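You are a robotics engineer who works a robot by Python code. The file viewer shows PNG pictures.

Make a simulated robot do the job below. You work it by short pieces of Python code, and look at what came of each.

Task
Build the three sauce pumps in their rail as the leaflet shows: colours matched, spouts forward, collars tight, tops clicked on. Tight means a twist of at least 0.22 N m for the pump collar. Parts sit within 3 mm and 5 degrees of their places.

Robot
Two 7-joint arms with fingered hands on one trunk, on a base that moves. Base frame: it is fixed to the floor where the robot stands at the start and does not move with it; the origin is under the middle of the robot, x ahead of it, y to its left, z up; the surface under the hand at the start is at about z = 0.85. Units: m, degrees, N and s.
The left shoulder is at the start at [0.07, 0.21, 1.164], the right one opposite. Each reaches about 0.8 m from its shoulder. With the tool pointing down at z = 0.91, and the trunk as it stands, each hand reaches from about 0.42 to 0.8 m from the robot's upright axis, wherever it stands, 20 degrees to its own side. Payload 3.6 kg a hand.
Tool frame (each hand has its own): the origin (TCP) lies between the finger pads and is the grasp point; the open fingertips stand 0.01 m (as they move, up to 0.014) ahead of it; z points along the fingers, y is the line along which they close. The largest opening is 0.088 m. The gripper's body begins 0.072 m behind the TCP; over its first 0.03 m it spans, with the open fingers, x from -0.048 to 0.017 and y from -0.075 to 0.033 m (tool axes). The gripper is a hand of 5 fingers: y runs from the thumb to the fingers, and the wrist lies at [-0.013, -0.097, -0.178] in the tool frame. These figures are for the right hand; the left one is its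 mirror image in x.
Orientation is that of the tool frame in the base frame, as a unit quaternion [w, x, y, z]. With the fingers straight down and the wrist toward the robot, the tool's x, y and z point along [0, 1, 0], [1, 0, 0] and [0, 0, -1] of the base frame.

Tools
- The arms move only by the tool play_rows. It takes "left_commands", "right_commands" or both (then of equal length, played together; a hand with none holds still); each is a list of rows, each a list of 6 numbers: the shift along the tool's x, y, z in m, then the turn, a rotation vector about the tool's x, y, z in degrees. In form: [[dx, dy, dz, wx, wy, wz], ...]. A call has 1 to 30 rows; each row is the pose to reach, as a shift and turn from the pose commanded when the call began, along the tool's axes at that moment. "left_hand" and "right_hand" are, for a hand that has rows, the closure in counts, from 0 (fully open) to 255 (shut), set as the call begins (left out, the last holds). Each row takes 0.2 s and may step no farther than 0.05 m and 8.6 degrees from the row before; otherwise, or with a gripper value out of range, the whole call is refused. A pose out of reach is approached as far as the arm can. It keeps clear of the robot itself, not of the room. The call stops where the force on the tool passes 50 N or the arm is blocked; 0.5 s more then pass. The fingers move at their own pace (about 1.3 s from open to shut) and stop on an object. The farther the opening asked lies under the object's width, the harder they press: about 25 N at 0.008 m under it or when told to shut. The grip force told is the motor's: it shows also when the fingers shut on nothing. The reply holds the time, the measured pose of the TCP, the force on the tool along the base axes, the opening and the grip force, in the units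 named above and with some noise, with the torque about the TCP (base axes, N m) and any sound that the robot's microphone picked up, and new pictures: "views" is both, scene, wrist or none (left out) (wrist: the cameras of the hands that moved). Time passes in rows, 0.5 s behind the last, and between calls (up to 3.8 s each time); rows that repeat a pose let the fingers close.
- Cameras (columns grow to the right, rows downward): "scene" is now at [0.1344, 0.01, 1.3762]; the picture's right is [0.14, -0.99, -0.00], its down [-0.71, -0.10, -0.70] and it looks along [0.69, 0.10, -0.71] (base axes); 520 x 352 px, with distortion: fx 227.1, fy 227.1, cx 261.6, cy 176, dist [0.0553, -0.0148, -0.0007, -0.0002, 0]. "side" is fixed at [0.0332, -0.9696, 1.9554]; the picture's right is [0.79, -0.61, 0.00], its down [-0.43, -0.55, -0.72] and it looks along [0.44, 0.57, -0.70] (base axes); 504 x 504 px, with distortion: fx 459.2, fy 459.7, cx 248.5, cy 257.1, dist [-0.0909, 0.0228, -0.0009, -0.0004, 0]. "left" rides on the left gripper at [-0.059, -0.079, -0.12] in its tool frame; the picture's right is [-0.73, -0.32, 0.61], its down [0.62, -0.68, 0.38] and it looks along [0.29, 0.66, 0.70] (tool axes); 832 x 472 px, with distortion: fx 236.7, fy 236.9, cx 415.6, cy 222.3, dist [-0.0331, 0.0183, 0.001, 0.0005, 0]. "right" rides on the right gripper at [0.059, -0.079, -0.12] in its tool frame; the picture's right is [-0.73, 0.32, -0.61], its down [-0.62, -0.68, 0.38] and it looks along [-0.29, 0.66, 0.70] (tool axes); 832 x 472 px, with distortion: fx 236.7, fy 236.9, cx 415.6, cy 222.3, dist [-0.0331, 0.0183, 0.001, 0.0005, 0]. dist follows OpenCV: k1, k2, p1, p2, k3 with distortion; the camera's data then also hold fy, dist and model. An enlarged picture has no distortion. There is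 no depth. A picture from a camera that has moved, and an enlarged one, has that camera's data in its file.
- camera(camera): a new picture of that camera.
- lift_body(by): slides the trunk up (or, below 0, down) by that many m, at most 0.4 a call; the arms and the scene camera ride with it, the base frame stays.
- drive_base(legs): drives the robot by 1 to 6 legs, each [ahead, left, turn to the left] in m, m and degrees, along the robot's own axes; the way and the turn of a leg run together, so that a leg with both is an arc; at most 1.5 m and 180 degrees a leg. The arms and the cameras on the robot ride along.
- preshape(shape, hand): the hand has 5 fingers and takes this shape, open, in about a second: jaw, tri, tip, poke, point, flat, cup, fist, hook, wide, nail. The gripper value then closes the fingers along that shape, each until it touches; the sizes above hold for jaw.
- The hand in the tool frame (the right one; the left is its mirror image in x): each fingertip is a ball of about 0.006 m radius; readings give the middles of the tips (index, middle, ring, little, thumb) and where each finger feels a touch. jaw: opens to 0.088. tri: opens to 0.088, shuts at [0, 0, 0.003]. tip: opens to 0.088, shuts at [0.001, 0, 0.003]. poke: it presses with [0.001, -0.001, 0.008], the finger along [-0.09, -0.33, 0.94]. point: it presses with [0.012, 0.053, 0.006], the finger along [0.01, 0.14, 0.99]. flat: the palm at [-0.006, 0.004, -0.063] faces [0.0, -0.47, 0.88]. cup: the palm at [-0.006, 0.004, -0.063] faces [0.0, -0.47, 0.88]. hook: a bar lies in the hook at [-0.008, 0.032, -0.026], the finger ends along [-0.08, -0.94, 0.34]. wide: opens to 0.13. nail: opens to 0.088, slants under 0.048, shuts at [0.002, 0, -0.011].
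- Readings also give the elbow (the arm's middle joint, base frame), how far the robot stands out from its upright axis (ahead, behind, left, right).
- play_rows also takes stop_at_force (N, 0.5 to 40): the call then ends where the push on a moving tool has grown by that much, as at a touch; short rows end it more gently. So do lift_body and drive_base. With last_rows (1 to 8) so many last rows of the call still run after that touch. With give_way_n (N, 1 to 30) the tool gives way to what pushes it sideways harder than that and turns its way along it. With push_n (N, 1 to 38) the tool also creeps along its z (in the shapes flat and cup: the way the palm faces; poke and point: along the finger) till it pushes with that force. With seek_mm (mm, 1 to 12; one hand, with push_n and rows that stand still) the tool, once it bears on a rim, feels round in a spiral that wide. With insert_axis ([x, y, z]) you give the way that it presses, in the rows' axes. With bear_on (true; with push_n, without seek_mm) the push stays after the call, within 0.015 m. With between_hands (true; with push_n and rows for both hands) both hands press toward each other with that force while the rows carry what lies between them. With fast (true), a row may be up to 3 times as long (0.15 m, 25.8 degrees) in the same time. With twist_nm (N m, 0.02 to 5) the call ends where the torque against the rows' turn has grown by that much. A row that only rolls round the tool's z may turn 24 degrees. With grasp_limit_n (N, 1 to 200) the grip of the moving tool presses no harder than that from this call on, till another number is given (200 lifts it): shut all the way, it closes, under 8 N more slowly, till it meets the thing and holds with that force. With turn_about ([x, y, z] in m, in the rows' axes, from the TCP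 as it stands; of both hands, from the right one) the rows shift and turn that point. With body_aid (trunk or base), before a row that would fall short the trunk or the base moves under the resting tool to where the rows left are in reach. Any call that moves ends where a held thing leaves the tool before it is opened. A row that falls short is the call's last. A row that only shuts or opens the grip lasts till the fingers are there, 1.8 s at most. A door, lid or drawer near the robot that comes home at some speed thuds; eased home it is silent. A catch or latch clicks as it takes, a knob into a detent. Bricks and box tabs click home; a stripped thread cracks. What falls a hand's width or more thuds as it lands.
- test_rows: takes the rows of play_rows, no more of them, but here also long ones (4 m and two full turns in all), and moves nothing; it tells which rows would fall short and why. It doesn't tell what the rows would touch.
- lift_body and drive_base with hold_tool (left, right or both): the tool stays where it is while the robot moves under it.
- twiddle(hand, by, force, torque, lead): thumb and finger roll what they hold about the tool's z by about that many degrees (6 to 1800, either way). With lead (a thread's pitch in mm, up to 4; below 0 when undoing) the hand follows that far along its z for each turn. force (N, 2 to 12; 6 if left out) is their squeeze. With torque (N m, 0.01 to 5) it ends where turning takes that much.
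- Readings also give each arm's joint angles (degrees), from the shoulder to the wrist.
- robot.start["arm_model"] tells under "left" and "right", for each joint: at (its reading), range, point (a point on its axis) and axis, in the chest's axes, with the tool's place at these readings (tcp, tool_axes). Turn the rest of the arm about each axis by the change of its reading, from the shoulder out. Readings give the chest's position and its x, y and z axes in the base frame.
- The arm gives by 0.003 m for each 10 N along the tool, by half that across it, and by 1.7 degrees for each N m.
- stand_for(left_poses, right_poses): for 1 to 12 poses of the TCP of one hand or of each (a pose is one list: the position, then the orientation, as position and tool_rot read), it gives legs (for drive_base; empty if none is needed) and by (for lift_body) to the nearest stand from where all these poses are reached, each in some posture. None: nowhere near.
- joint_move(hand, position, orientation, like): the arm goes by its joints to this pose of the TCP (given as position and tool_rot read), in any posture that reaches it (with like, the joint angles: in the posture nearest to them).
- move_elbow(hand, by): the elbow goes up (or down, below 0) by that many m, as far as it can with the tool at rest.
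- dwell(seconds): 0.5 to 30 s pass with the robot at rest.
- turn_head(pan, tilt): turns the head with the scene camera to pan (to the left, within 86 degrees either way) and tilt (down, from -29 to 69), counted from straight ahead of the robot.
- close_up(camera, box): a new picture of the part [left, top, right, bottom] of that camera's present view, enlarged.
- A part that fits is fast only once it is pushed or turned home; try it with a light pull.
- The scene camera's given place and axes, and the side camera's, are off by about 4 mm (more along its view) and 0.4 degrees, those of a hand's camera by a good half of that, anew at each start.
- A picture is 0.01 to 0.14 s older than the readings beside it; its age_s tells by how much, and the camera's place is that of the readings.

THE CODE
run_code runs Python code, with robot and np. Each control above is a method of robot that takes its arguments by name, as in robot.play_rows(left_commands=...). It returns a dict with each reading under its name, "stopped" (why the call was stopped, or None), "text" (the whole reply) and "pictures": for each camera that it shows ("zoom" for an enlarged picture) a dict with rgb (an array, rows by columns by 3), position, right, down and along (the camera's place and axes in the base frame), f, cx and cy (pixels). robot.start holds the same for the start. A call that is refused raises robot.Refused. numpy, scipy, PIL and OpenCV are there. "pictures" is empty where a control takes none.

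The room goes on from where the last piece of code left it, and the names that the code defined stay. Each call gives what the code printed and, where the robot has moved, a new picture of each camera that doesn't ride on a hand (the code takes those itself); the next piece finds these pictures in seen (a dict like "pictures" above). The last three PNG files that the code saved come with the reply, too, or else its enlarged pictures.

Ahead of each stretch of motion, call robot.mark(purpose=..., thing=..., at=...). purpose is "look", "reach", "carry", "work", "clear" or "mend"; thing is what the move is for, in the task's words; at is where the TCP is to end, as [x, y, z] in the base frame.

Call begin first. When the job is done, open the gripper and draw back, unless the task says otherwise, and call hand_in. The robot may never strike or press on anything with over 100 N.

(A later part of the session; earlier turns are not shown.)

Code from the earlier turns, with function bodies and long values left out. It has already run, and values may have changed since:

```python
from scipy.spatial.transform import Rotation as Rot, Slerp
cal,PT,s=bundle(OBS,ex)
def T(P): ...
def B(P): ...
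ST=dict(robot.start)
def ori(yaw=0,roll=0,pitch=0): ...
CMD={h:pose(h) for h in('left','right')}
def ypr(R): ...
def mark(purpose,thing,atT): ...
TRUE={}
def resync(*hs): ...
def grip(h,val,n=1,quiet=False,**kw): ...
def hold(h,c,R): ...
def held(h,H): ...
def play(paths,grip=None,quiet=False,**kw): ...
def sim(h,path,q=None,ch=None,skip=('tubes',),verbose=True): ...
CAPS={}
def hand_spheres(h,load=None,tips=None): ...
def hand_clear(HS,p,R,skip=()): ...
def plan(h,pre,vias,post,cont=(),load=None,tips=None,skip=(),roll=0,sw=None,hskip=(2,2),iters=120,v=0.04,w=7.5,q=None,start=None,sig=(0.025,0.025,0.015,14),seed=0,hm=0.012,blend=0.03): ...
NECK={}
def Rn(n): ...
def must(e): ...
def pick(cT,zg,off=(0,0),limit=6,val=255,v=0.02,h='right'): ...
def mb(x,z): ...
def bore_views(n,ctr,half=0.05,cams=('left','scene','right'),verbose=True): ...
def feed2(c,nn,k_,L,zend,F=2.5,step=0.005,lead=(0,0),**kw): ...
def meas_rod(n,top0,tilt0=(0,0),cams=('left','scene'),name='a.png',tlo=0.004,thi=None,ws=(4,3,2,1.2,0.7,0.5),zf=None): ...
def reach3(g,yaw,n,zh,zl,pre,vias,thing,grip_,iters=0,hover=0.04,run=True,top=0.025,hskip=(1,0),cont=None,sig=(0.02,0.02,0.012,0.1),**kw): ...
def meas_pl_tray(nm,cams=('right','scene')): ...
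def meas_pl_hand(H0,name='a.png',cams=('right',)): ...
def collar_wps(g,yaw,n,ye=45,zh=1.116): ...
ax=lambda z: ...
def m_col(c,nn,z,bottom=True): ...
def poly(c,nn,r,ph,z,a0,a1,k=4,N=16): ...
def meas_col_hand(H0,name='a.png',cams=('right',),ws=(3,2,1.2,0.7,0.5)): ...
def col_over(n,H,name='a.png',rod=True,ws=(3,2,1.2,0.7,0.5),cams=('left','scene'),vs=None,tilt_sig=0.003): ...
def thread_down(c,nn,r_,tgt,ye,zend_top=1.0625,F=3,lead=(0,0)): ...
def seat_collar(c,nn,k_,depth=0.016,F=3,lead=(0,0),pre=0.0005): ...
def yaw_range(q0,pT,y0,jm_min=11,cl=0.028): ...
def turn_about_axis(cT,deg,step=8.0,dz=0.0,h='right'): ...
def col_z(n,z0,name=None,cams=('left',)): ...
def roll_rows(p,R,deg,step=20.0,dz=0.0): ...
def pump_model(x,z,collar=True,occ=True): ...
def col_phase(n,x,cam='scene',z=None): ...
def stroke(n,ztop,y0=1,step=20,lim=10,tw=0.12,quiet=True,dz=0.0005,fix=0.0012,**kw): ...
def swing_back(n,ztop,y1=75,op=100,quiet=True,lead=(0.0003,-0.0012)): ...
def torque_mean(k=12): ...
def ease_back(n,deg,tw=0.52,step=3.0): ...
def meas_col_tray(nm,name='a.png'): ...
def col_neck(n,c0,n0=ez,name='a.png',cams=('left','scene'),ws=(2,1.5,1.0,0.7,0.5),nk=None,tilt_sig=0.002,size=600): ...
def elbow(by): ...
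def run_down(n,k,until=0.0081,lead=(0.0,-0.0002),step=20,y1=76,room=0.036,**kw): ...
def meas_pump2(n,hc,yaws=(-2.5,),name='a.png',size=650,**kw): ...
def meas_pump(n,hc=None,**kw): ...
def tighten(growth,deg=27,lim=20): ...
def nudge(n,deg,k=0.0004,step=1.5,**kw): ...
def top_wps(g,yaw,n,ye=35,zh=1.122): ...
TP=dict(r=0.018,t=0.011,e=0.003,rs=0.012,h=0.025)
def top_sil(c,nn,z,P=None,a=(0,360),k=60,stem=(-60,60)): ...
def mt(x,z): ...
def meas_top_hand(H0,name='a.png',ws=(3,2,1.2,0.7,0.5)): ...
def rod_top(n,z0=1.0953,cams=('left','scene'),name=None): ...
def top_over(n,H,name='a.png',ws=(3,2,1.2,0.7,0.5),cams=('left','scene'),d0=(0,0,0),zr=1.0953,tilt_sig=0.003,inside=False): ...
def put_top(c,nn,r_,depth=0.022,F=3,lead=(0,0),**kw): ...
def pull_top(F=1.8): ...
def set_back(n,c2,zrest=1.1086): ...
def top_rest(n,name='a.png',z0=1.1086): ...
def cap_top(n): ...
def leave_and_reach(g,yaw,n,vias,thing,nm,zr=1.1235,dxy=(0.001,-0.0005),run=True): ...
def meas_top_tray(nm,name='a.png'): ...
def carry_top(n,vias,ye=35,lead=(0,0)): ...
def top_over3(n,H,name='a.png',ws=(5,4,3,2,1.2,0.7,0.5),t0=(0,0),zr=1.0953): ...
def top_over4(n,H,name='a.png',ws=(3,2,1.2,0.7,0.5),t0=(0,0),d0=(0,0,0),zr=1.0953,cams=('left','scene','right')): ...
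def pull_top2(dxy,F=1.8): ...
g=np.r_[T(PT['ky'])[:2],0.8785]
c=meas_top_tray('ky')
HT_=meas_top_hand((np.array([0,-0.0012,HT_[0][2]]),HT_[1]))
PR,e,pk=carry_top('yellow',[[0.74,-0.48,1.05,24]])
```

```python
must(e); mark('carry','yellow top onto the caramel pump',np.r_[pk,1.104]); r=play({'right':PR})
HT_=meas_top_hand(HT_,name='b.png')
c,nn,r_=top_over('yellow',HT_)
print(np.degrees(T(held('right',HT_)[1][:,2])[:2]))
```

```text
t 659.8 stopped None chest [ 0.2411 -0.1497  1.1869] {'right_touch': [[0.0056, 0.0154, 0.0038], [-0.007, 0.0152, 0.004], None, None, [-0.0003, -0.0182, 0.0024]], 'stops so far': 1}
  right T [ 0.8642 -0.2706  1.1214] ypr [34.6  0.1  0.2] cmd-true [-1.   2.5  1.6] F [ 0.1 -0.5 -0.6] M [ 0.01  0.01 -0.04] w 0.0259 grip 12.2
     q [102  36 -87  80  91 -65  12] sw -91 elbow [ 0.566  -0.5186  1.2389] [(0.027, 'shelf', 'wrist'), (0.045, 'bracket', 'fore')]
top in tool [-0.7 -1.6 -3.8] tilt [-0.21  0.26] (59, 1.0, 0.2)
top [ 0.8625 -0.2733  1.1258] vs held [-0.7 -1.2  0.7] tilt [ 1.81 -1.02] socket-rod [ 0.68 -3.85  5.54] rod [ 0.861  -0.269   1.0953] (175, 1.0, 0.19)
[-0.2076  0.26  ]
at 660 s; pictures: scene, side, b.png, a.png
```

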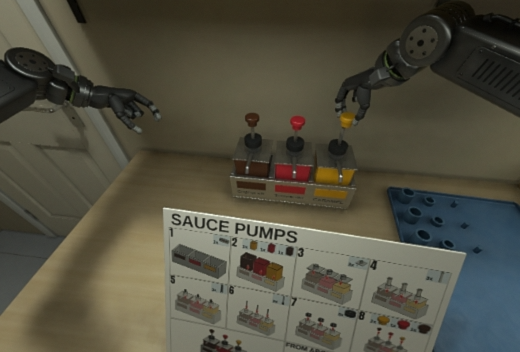

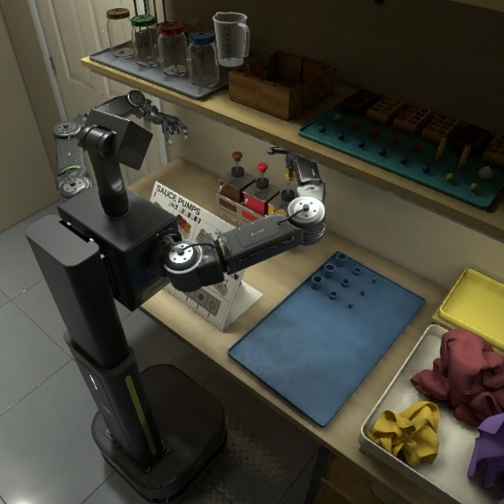

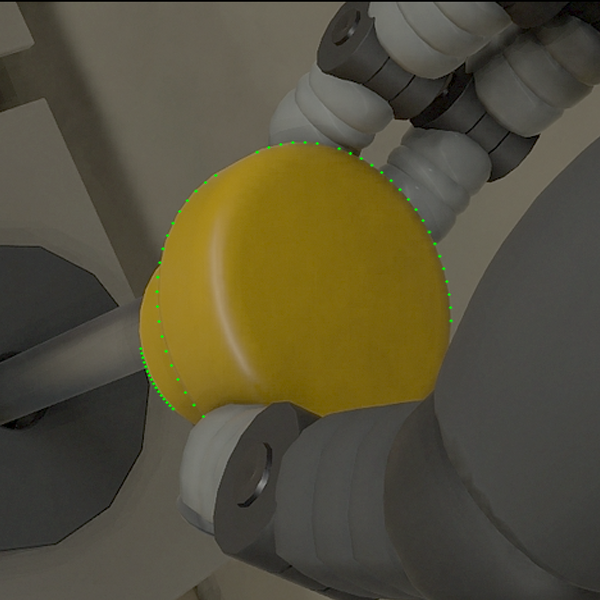

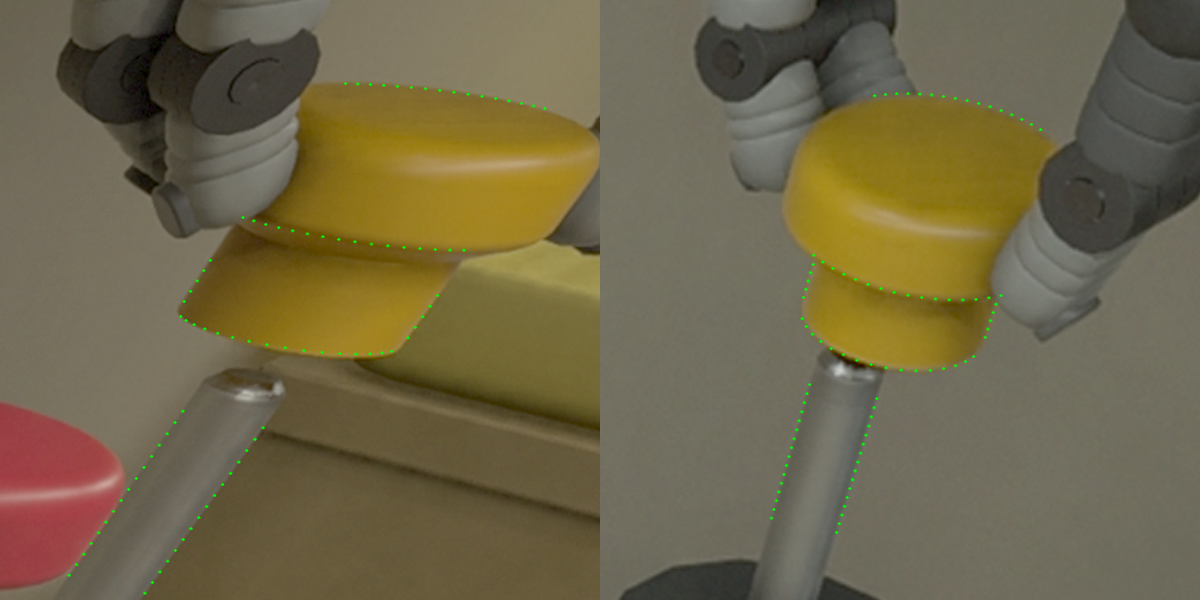

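```python
nn=B(np.r_[np.radians([0.6,-0.3]),1]); nn/=np.linalg.norm(nn)
bot=c-TP['h']*B(np.r_[np.radians([1.3,-0.7]),1]); c=bot+TP['h']*nn
resync('right'); p,R=CMD['right']; HT_=hold('right',c,Rn(nn)); Rup=Rn(nn).T@R; Hb=R.T@(bot-p); path=[]
for a,dz in [(0.6,0.0007),(1,0.002),(1,0.003)]:
    Ri=R@Rot.from_rotvec(a*Rot.from_matrix(R.T@Rup).as_rotvec()).as_matrix(); xy=T(bot)[:2]*(1-a)+a*(T(r_)[:2])
    path.append((B(np.r_[xy,bot[2]-dz])-Ri@Hb,Ri))
r=play({'right':path},stop_at_force=3)
c,nn,r_=top_over('yellow',HT_)
```

```text
t 660.7 stopped None chest [ 0.2411 -0.1497  1.1869] {'right_touch': [[0.0059, 0.0155, 0.0044], [-0.0072, 0.0149, 0.0032], None, None, [0.0006, -0.0195, 0.003]], 'stops so far': 1}
  right T [ 0.8633 -0.2672  1.1182] ypr [34.7 -0.3 -0.1] cmd-true [-0.3  0.6  0.1] F [-0.3  0.7  0.4] M [ 0.01  0.02 -0.02] w 0.0259 grip 11.7
     q [101  36 -87  81  90 -64  12] sw -91 elbow [ 0.5687 -0.5179  1.237 ] [(0.031, 'shelf', 'wrist'), (0.049, 'bracket', 'fore')]
top [ 0.862  -0.269   1.1231] vs held [0.7 0.7 0.4] tilt [ 1.43 -1.18] socket-rod [0.56 0.51 2.81] rod [ 0.8608 -0.269   1.0953] (170, 0.99, 0.19)
at 661 s; pictures: scene, side, a.png
```

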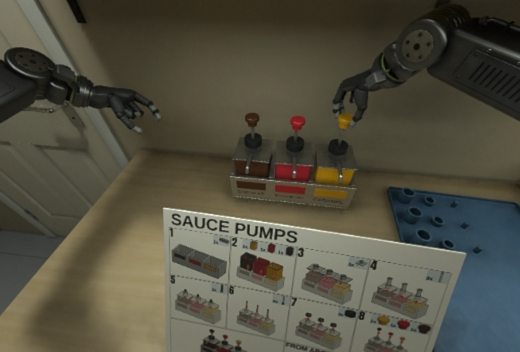

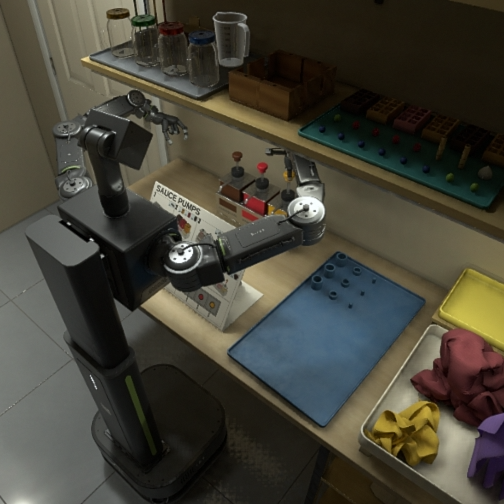

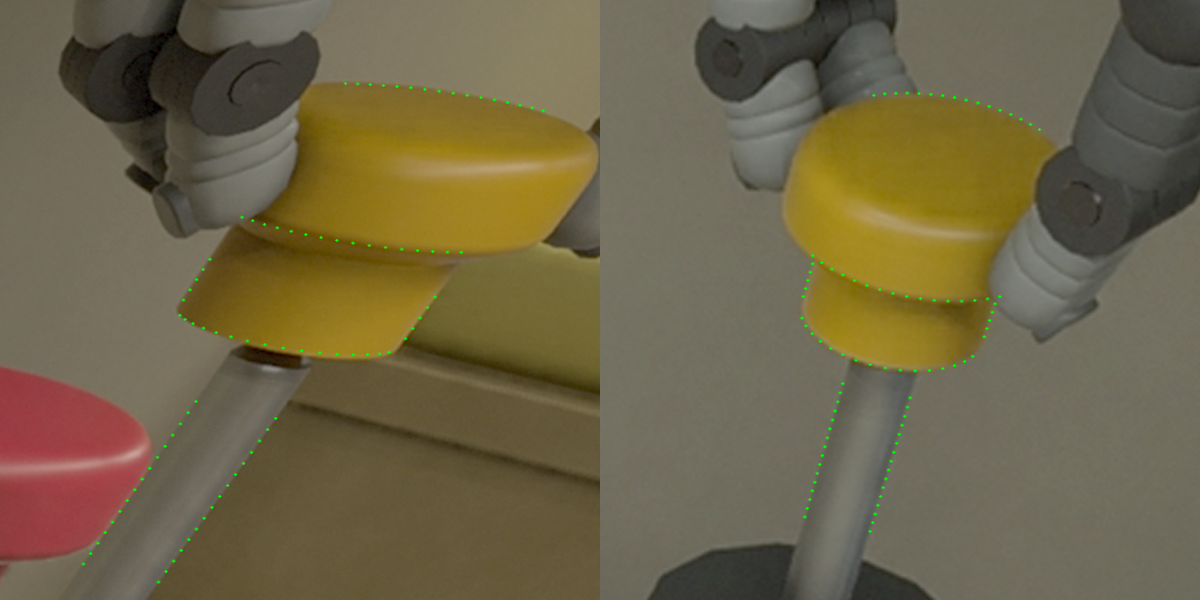

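```python
bot=c-TP['h']*nn; nn=B(np.r_[np.radians([0.5,-0.4]),1]); nn/=np.linalg.norm(nn); c=bot+TP['h']*nn
mark('work','press the yellow top on till it clicks',np.r_[T(r_)[:2],1.100])
r,HT_=put_top(c,nn,r_,lead=(0.0003,0.0002)); print('heard',r.get('heard'))
c,nn,r_=top_over('yellow',HT_)
```

```text
t 663.1 stopped stopped in row 9 (right hand): the force on the tool changed by as much as was asked; the commanded pose now lies on the row's line, as far along as the tool got chest [ 0.2412 -0.1497  1.1868] {'right_touch': [[0.0062, 0.014, 0.0041], [-0.0061, 0.0139, 0.0038], None, None, [-0.0002, -0.0196, 0.003]], 'heard': 'snap', 'stops so far': 1, 'stopped in row 9 (right hand)': "the force on the tool changed by as much as was asked; the commanded pose now lies on the row's line, as far along as the tool got"}
  right T [ 0.863  -0.2674  1.1057] ypr [34.6 -0.9 -0.4] cmd-true [0. 0. 0.] F [-0.  -0.9 -0.4] M [0.03 0.01 0.  ] w 0.0268 grip 11.8
     q [100  36 -88  83  88 -63  13] sw -91 elbow [ 0.5668 -0.5225  1.2348] [(0.043, 'parts', 'knuck'), (0.044, 'shelf', 'wrist')]
heard snap
top [ 0.8609 -0.2679  1.11  ] vs held [-0.3  1.  -0.6] tilt [ 0.98 -0.58] socket-rod [ -0.3    0.68 -10.3 ] rod [ 0.8608 -0.2683  1.0953] (173, 0.97, 0.2)
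at 663 s; pictures: scene, side, a.png
```

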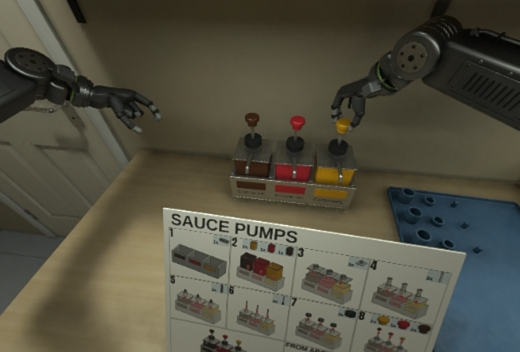

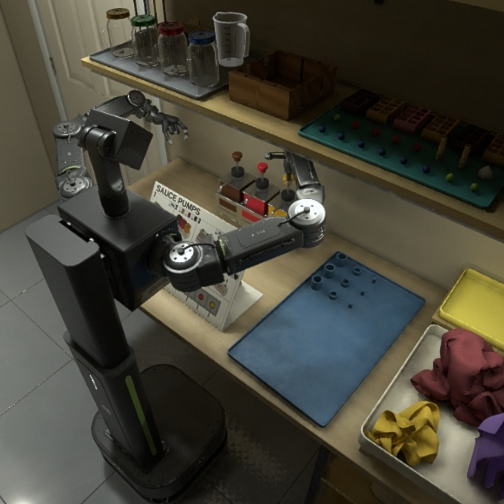

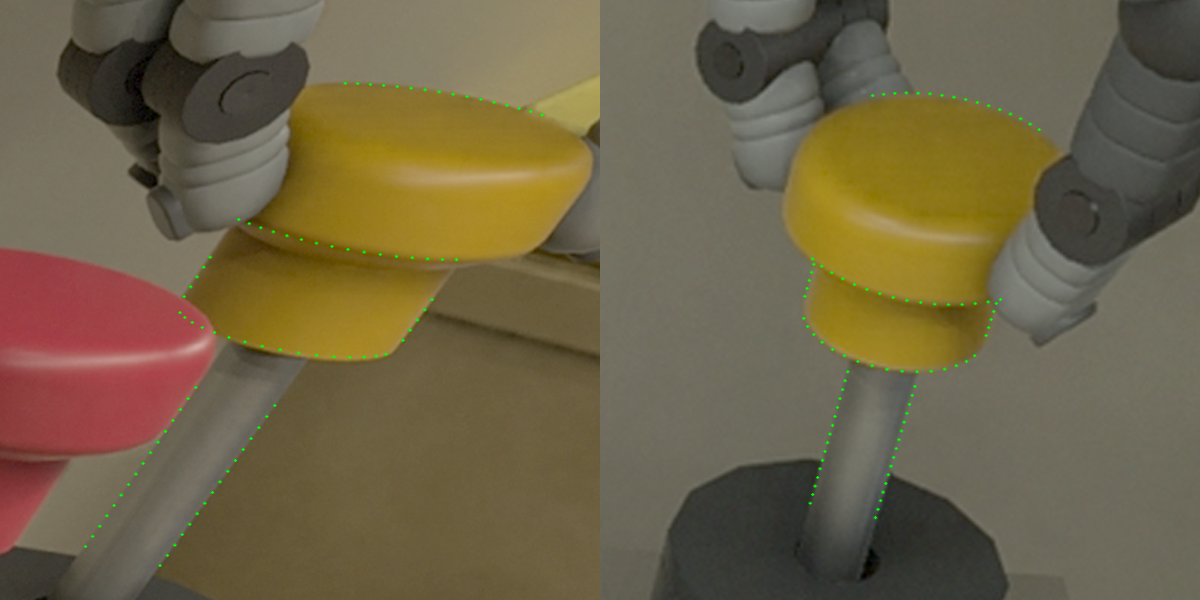

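```python
HT_=hold('right',c,Rn(nn))
mark('work','light pull on the yellow top',np.r_[NECK['yellow'][:2],1.118])
r,p0,R0_=pull_top2((0.0008,-0.001))
c2,nn2,r2=top_over('yellow',HT_)
```

```text
t 665.9 stopped stopped in row 11 (right hand): the force on the tool changed by as much as was asked; the commanded pose now lies on the row's line, as far along as the tool got chest [ 0.2414 -0.1498  1.1869] {'right_touch': [[0.006, 0.0157, 0.0039], [-0.0068, 0.0137, 0.0033], None, None, [0.0008, -0.0192, 0.0027]], 'stops so far': 1, 'stopped in row 11 (right hand)': "the force on the tool changed by as much as was asked; the commanded pose now lies on the row's line, as far along as the tool got"}
  right T [ 0.8645 -0.2676  1.1184] ypr [34.7 -1.  -0.4] cmd-true [0. 0. 0.] F [-0.2  0.1 -1.5] M [ 0.02 -0.   -0.04] w 0.026 grip 12.1
     q [101  36 -87  82  89 -64  13] sw -92 elbow [ 0.565  -0.5191  1.2399] [(0.031, 'shelf', 'wrist'), (0.049, 'bracket', 'fore')]
rise 12.7 heard None
top [ 0.8616 -0.2696  1.1229] vs held [-0.8 -1.6  0.2] tilt [ 1.04 -1.17] socket-rod [-0.35  0.49  2.6 ] rod [ 0.8615 -0.2696  1.0953] (171, 0.95, 0.23)
at 666 s; pictures: scene, side, a.png
```

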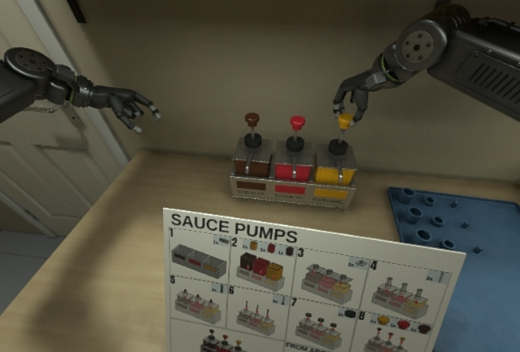

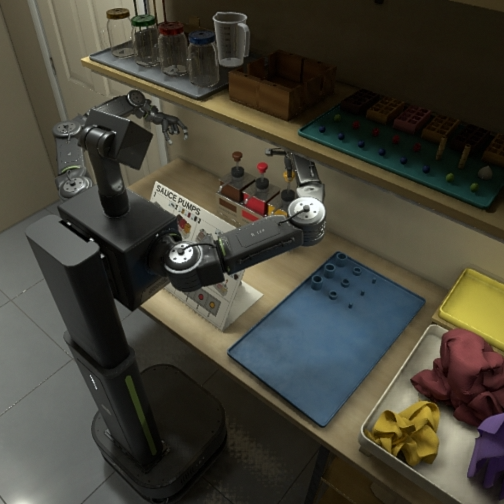

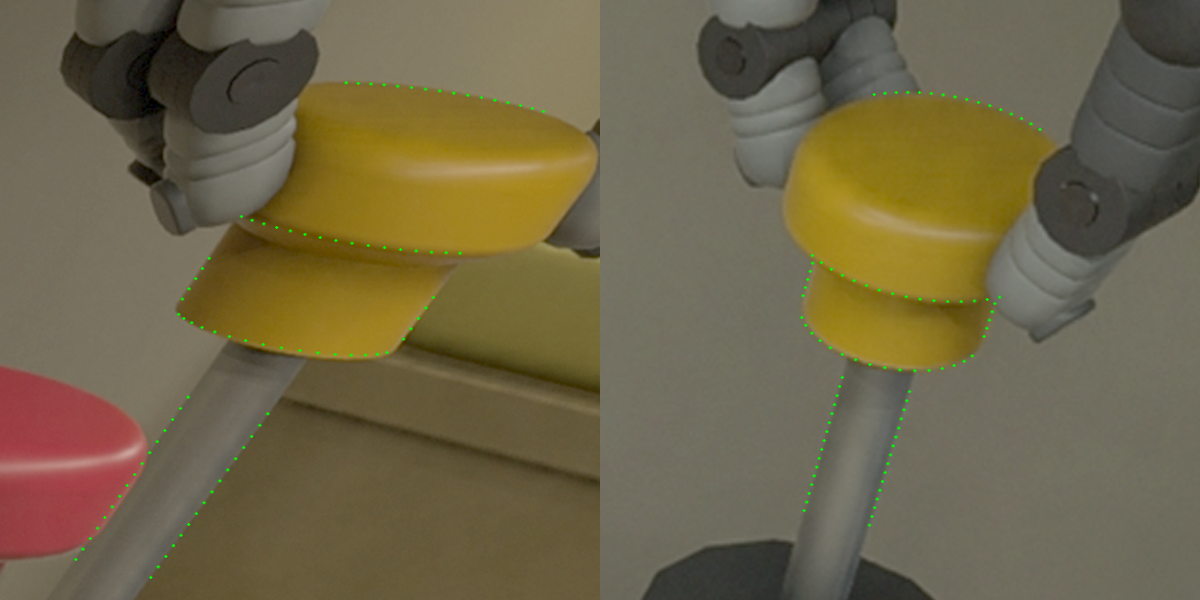

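```python
mark('work','set the yellow top back to rest',np.r_[NECK['yellow'][:2],1.105])
r=set_back('yellow',c2,zrest=1.1096)
mark('clear','yellow top',T(TRUE['right'][0])); r=grip('right',110)
top_rest('yellow'); cap_top('yellow')
```

```text
t 667.3 stopped None chest [ 0.2412 -0.1497  1.1869] {'right_touch': [[0.0063, 0.0148, 0.0029], [-0.0068, 0.0142, 0.0027], None, None, [0.0006, -0.0189, 0.0032]], 'stops so far': 1}
  right T [ 0.8641 -0.2675  1.1062] ypr [34.7 -0.9 -0.4] cmd-true [ 1.3 -0.  -0.8] F [-0.1  0.6 -0.5] M [-0.    0.04  0.01] w 0.026 grip 11.9
     q [100  36 -87  82  88 -63  13] sw -91 elbow [ 0.5681 -0.5212  1.2359] [(0.043, 'parts', 'knuck'), (0.044, 'shelf', 'wrist')]
t 669.1 stopped None chest [ 0.2411 -0.1497  1.1869] {'left_mean force': [-0.08, -0.1, 0.13], 'right_mean force': [0.16, 0.04, 0.08], 'stops so far': 1}
  right T [ 0.8641 -0.2675  1.1062] ypr [34.7 -0.9 -0.3] cmd-true [ 1.3 -0.  -0.8] F [ 0.5 -0.2  0.8] M [0.01 0.03 0.01] w 0.0514 grip 0.1
     q [100  36 -87  82  88 -63  13] sw -91 elbow [ 0.568  -0.5197  1.2338] [(0.043, 'parts', 'knuck'), (0.044, 'shelf', 'wrist')]
yellow top [ 0.8641 -0.2703  1.1092] vs collar [ 1.6 -0.5 64.9] tilt [ 0.47 -0.55] (228, 0.94, 0.22)
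at 669 s; pictures: scene, side, a.png
```

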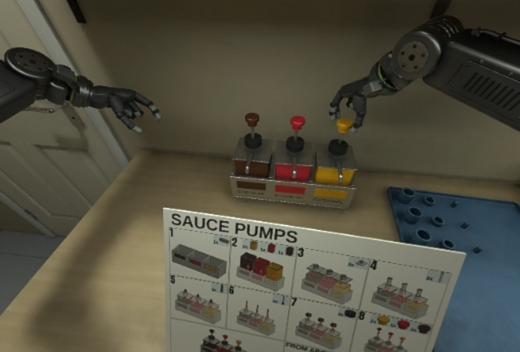

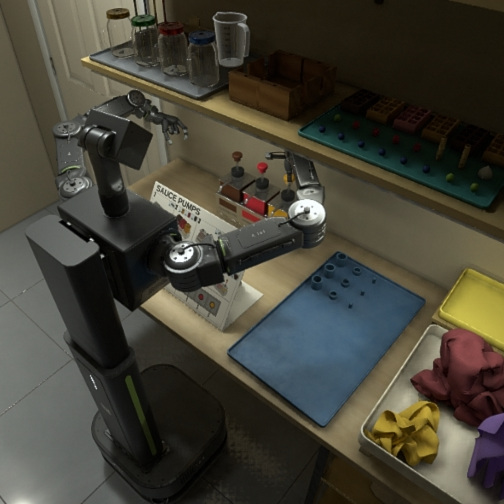

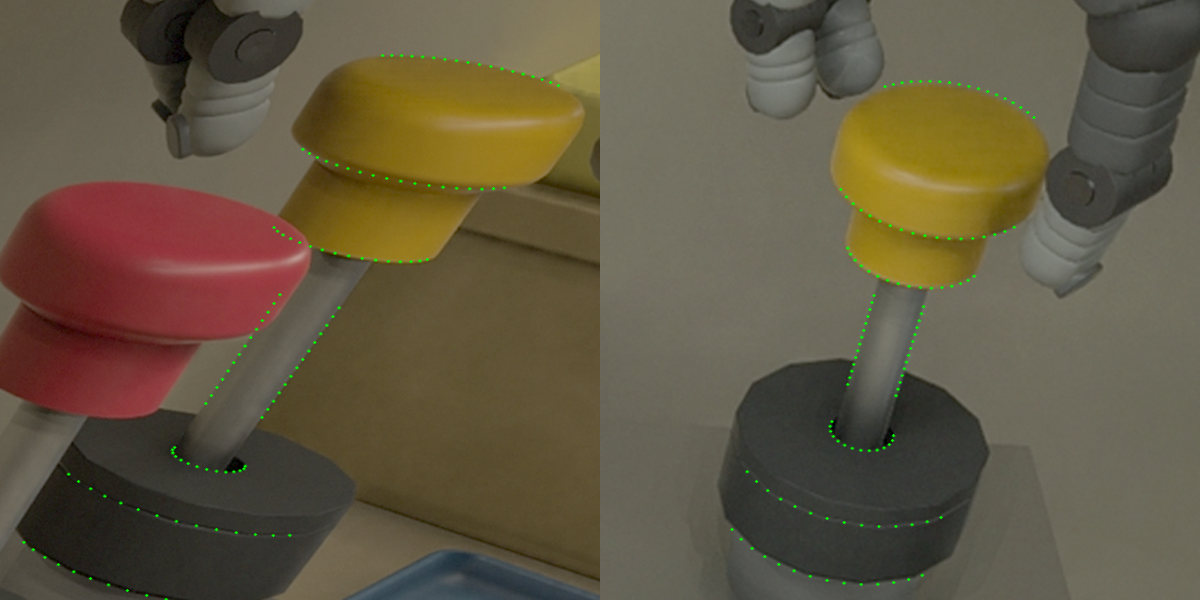

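```python
for n,y0,nm in [('brown',-0.5,'a.png'),('red',2.1,'b.png'),('yellow',1.7,'c.png')]:
    meas_pump(n,yaw0=y0,name=nm)
    top_rest(n,name=None,z0=1.1092)
```

```text
brown neck [ 0.8629 -0.0497  1.0374] vs pocket [-0.1  0.5] tilt/yaw [-0.17 -0.1  -0.44] collar over neck 6.95 (279, 0.96, 0.33) [[-0.7, 1.2, -0.3], [0.0, -0.1, 0.1]]
brown top [ 0.8625 -0.0496  1.1091] vs collar [-0.6 -0.  64.8] tilt [-0.02 -0.08] (234, 0.98, 0.24)
red neck [ 0.8624 -0.1608  1.0373] vs pocket [-0.4 -0.4] tilt/yaw [-0.19 -0.23  2.21] collar over neck 6.97 (259, 0.94, 0.33) [[-0.4, -0.0, -0.8], [0.0, -0.0, 0.0]]
red top [ 0.8624 -0.1606  1.1092] vs collar [-0.3  0.3 64.9] tilt [-0.05 -0.12] (238, 0.93, 0.22)
yellow neck [ 0.8624 -0.2696  1.0374] vs pocket [-0.2  1.1] tilt/yaw [-0.27 -0.06  1.32] collar over neck 6.92 (258, 0.94, 0.36) [[-1.1, 0.2, -0.5], [0.0, -0.0, 0.1]]
yellow top [ 0.8641 -0.2702  1.1092] vs collar [ 1.5 -0.4 64.9] tilt [ 0.36 -0.54] (232, 0.91, 0.22)
at 669 s; pictures: a.png, b.png, c.png
```

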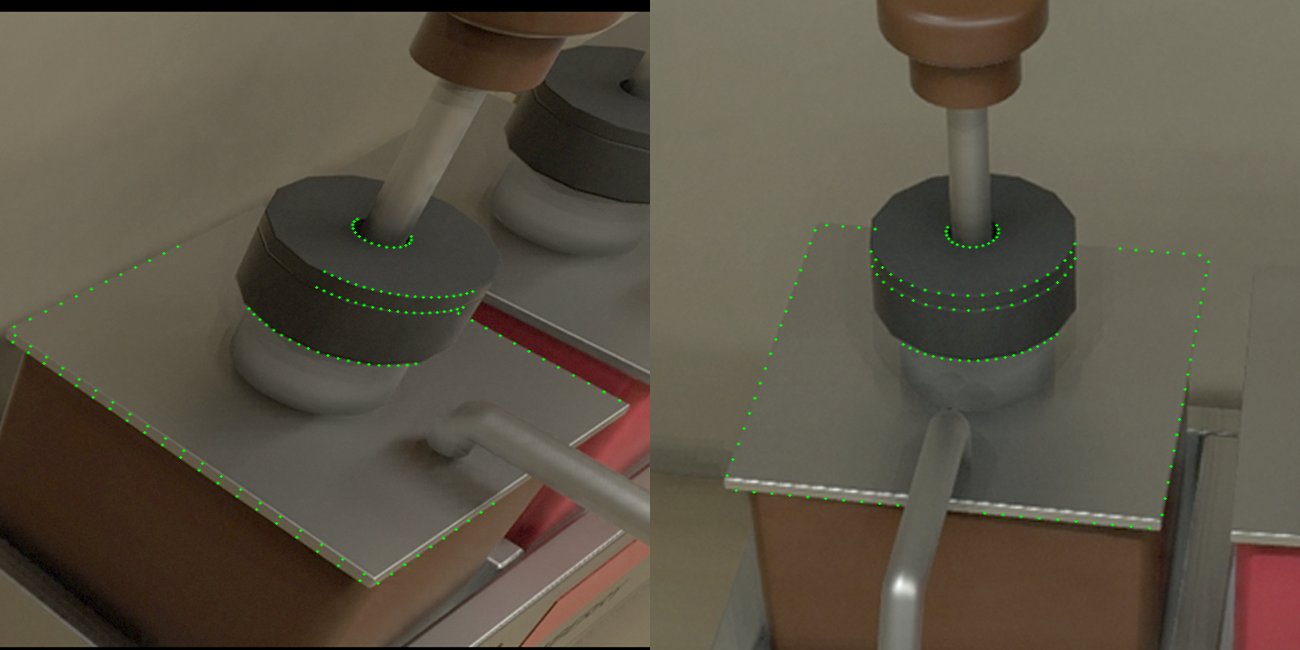

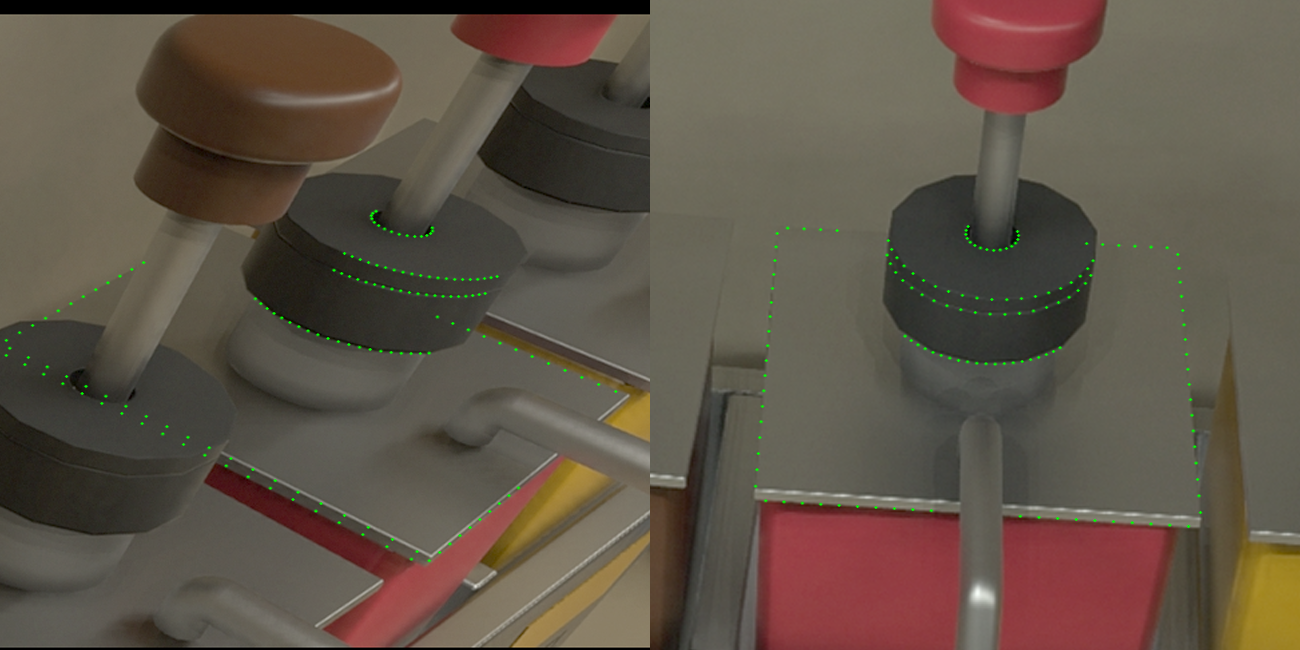

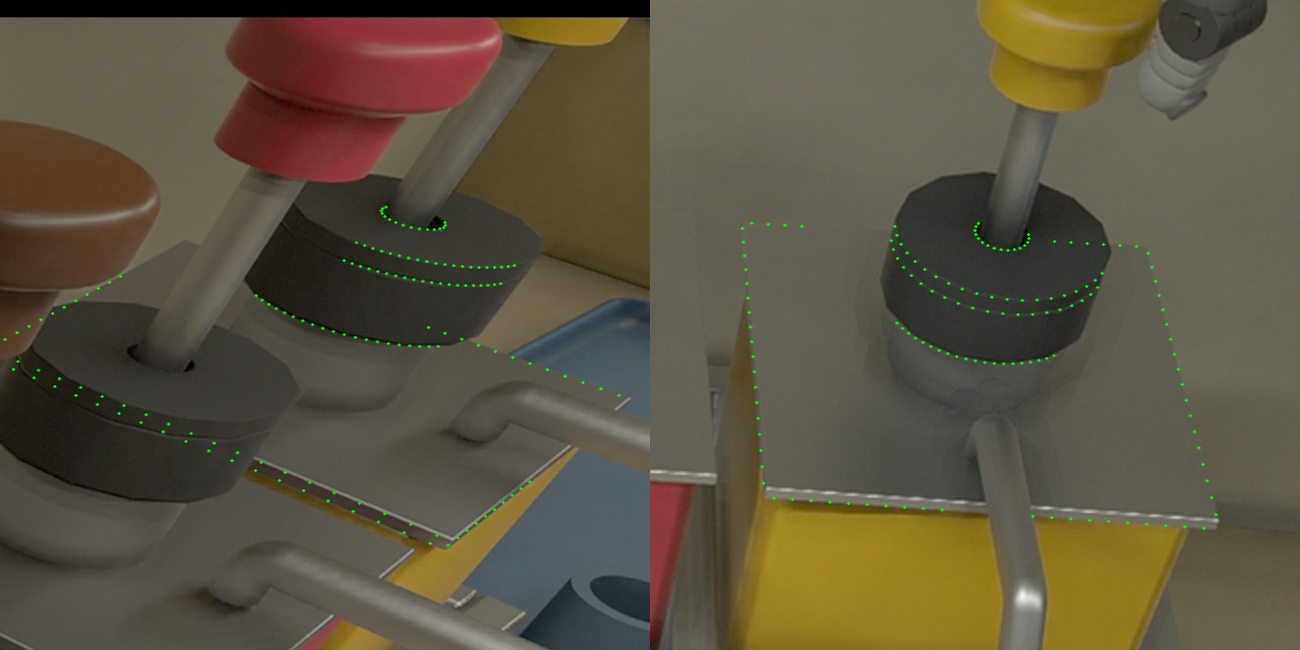

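```python
resync('right'); p,R=CMD['right']; pT=T(p); y=ypr(R)[0]
s=(B(np.r_[pT[:2],1.1235]),ori(y)); first=[(p+(s[0]-p)*0.45,R),s]
q,W=sim('right',first,skip=('parts',),verbose=False)
end=np.array([0.66,-0.56,1.08])
PR,e=plan('right',[(np.r_[pT[:2]+[-0.002,-0.05],1.125],ori(y-1))],[[0.79,-0.42,1.115,27]],[(end,ori(14))],hskip=(0,0),iters=0,blend=0.02,q=q,start=s,skip=('parts',))
PR=first+PR
print([round(hand_clear(hand_spheres('right'),pp,R)[0],3) for pp,R in PR],W)
```

```text
  plan right rows 11 arm (0.021, 'bracket', 'wrist', 2) hand (0.007, 'Kyellow7') jm 14 J6 minJ2 37 err 0.0 dq 7 end sw 99 [100  97 -86 118  92 -66   7] vias [[0.79, -0.42, 1.115, 27.0]]
[0.006, 0.011, 0.008, 0.016, 0.04, 0.073, 0.107, 0.137, 0.16, 0.161, 0.166, 0.173, 0.178] (0.027, 'shelf', 'wrist', 1)
at 669 s; pictures: none, as the robot has not moved
```

```python
tips0=np.array(ST['right_fingertips']); tipsO=tips0.copy(); tipsO[0]=[0.007,0.050,0.006]; tipsO[1]=[-0.008,0.050,0.006]; tipsO[4]=[0,-0.05,0.005]
tipsM=(tips0+tipsO)/2; tipsM[[0,1,4],2]=0.007
end=np.array([0.67,-0.55,1.05])
PR,e=plan('right',[(np.r_[pT[:2]+[-0.006,-0.04],1.124],ori(y-1))],[[0.80,-0.39,1.095,28]],[(end,ori(14))],hskip=(0,0),iters=0,blend=0.02,q=q,start=s,skip=('parts',))
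PR=first+PR
for tp in (tips0,tipsM,tipsO): print([round(hand_clear(hand_spheres('right',None,tp),pp,R)[0],3) for pp,R in PR])
print([np.round(T(pp),3).tolist() for pp,R in PR])
```

```text
plan right rows 11 arm (0.026, 'shelf', 'wrist', 0) hand (0.003, 'Kyellow7') jm 16 J6 minJ2 38 err 0.0 dq 7 end sw 95 [ 97  96 -89 118  88 -61   9] vias [[0.8, -0.39, 1.095, 28.0]]
[0.006, 0.011, 0.007, 0.008, 0.033, 0.061, 0.095, 0.113, 0.138, 0.152, 0.155, 0.153, 0.153]
[0.014, 0.017, 0.011, 0.005, 0.027, 0.058, 0.09, 0.106, 0.132, 0.152, 0.151, 0.148, 0.148]
[0.023, 0.026, 0.019, 0.008, 0.023, 0.055, 0.088, 0.103, 0.127, 0.152, 0.153, 0.149, 0.148]
[[0.864, -0.268, 1.114], [0.864, -0.268, 1.123], [0.861, -0.286, 1.124], [0.849, -0.32, 1.12], [0.829, -0.349, 1.109], [0.808, -0.378, 1.099], [0.786, -0.407, 1.09], [0.763, -0.435, 1.082], [0.741, -0.463, 1.074], [0.718, -0.491, 1.067], [0.695, -0.519, 1.059], [0.678, -0.54, 1.053], [0.67, -0.55, 1.05]]
at 669 s; pictures: none, as the robot has not moved
```

```python
PR,e=plan('right',[(np.r_[pT[:2]+[-0.004,-0.06],1.1245],ori(y-1))],[[0.805,-0.40,1.092,28]],[(end,ori(14))],hskip=(0,0),iters=0,blend=0.02,q=q,start=s,skip=('parts',))
PR=first+PR
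fine=[(a[0]*(1-f)+b[0]*f,a[1]) for a,b in zip(PR,PR[1:]) for f in (0,0.25,0.5,0.75)]
mins=[min(hand_clear(hand_spheres('right',None,tp),pp,R)[0] for pp,R in fine) for tp in (tips0,tipsM,tipsO)]; print(mins)
if e['ok'] and min(mins)>0.005 and e['W'][0]>0.02:
    mark('clear','finished sauce pumps',end); r=play({'right':PR},grip={'right':0})
```

```text
plan right rows 11 arm (0.026, 'bracket', 'wrist', 1) hand (0.007, 'Kyellow7') jm 15 J6 minJ2 37 err 0.0 dq 7 end sw 95 [ 96  96 -88 118  88 -61   9] vias [[0.805, -0.4, 1.092, 28.0]]
[0.005681204588456846, 0.008124792946221189, 0.014167737717092871]
t 673.0 stopped None chest [ 0.241  -0.1503  1.1886] {'stops so far': 1}
  right T [ 0.6706 -0.5496  1.0491] ypr [14.1 -0.1 -0.1] cmd-true [-0.6 -0.4  0.9] F [-0.1 -0.1 -0.1] M [0.   0.   0.03] w 0.0826 grip 0.1
     q [ 92  96 -85 119  88 -60  10] sw -94 elbow [ 0.3015 -0.6688  1.1876] [(0.101, 'led', 'wrist'), (0.105, 'shelf', 'wrist')]
at 673 s; pictures: scene, side
```

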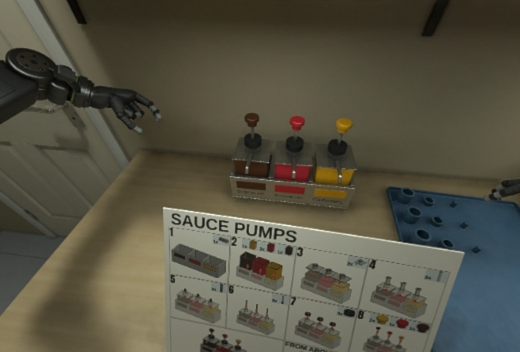

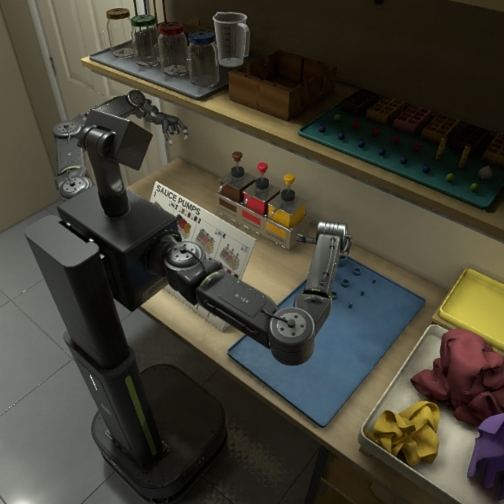

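```python
from PIL import Image
for n in ('brown','red','yellow'): top_rest(n,name=None,z0=1.1092)
z=robot.close_up(camera='scene',box=[210,100,380,220])['pictures']['zoom']; Image.fromarray(np.clip(z['rgb']*1.5,0,255).astype('uint8')).save('a.png')
z=robot.close_up(camera='scene',box=[155,200,470,352])['pictures']['zoom']; Image.fromarray(np.asarray(z['rgb']).astype('uint8')).save('b.png')
a=np.asarray(robot.start['pictures']['side']['rgb']); b=np.asarray(robot.camera(camera='side')['pictures']['side']['rgb'])
Image.fromarray(np.clip(np.hstack([a,b])*1.3,0,255).astype('uint8')).resize((1512,756)).save('c.png')
print({k:ST[k] for k in ST if 'open' in k})
```

```text
brown top [ 0.8628 -0.0496  1.1089] vs collar [-0.6 -0.2 64.6] tilt [-0.01 -0.17] (233, 0.97, 0.24)
red top [ 0.8627 -0.1606  1.1091] vs collar [-0.2  0.2 64.8] tilt [-0.   -0.17] (235, 0.96, 0.22)
yellow top [ 0.8644 -0.2702  1.1091] vs collar [ 1.6 -0.5 64.8] tilt [ 0.54 -0.56] (225, 0.97, 0.21)
{}
at 673 s; pictures: a.png, b.png, c.png
```

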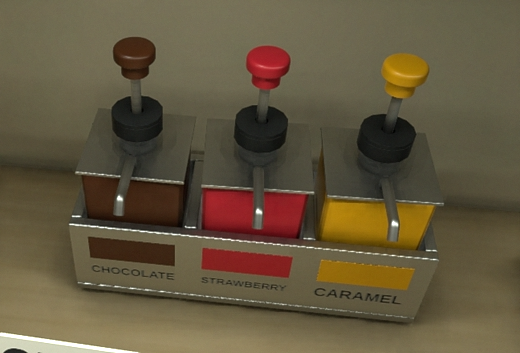

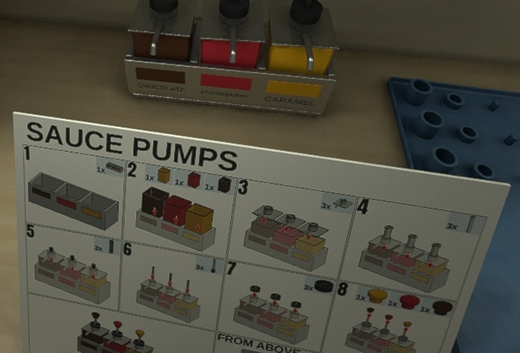

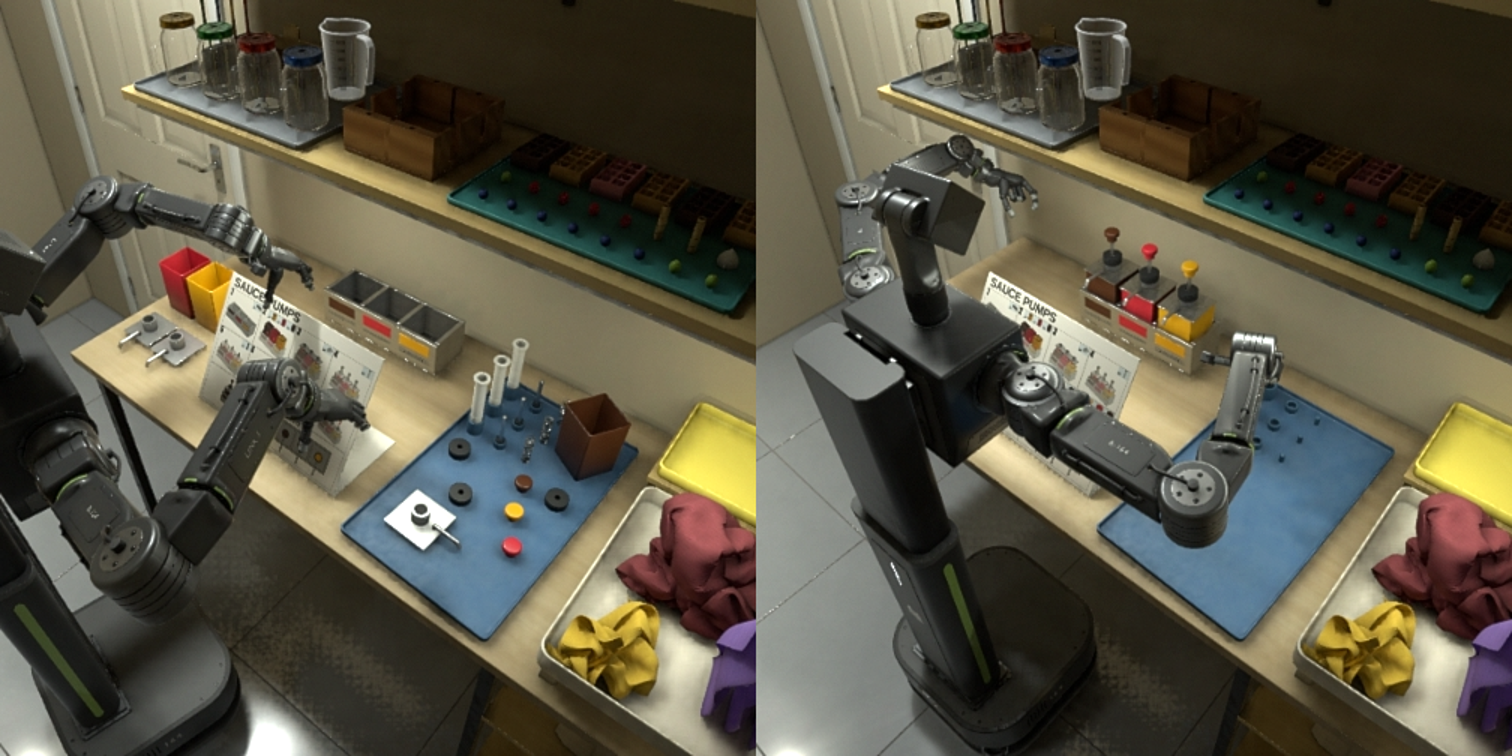

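Request:
hand_in()

```text
Handed in.
```

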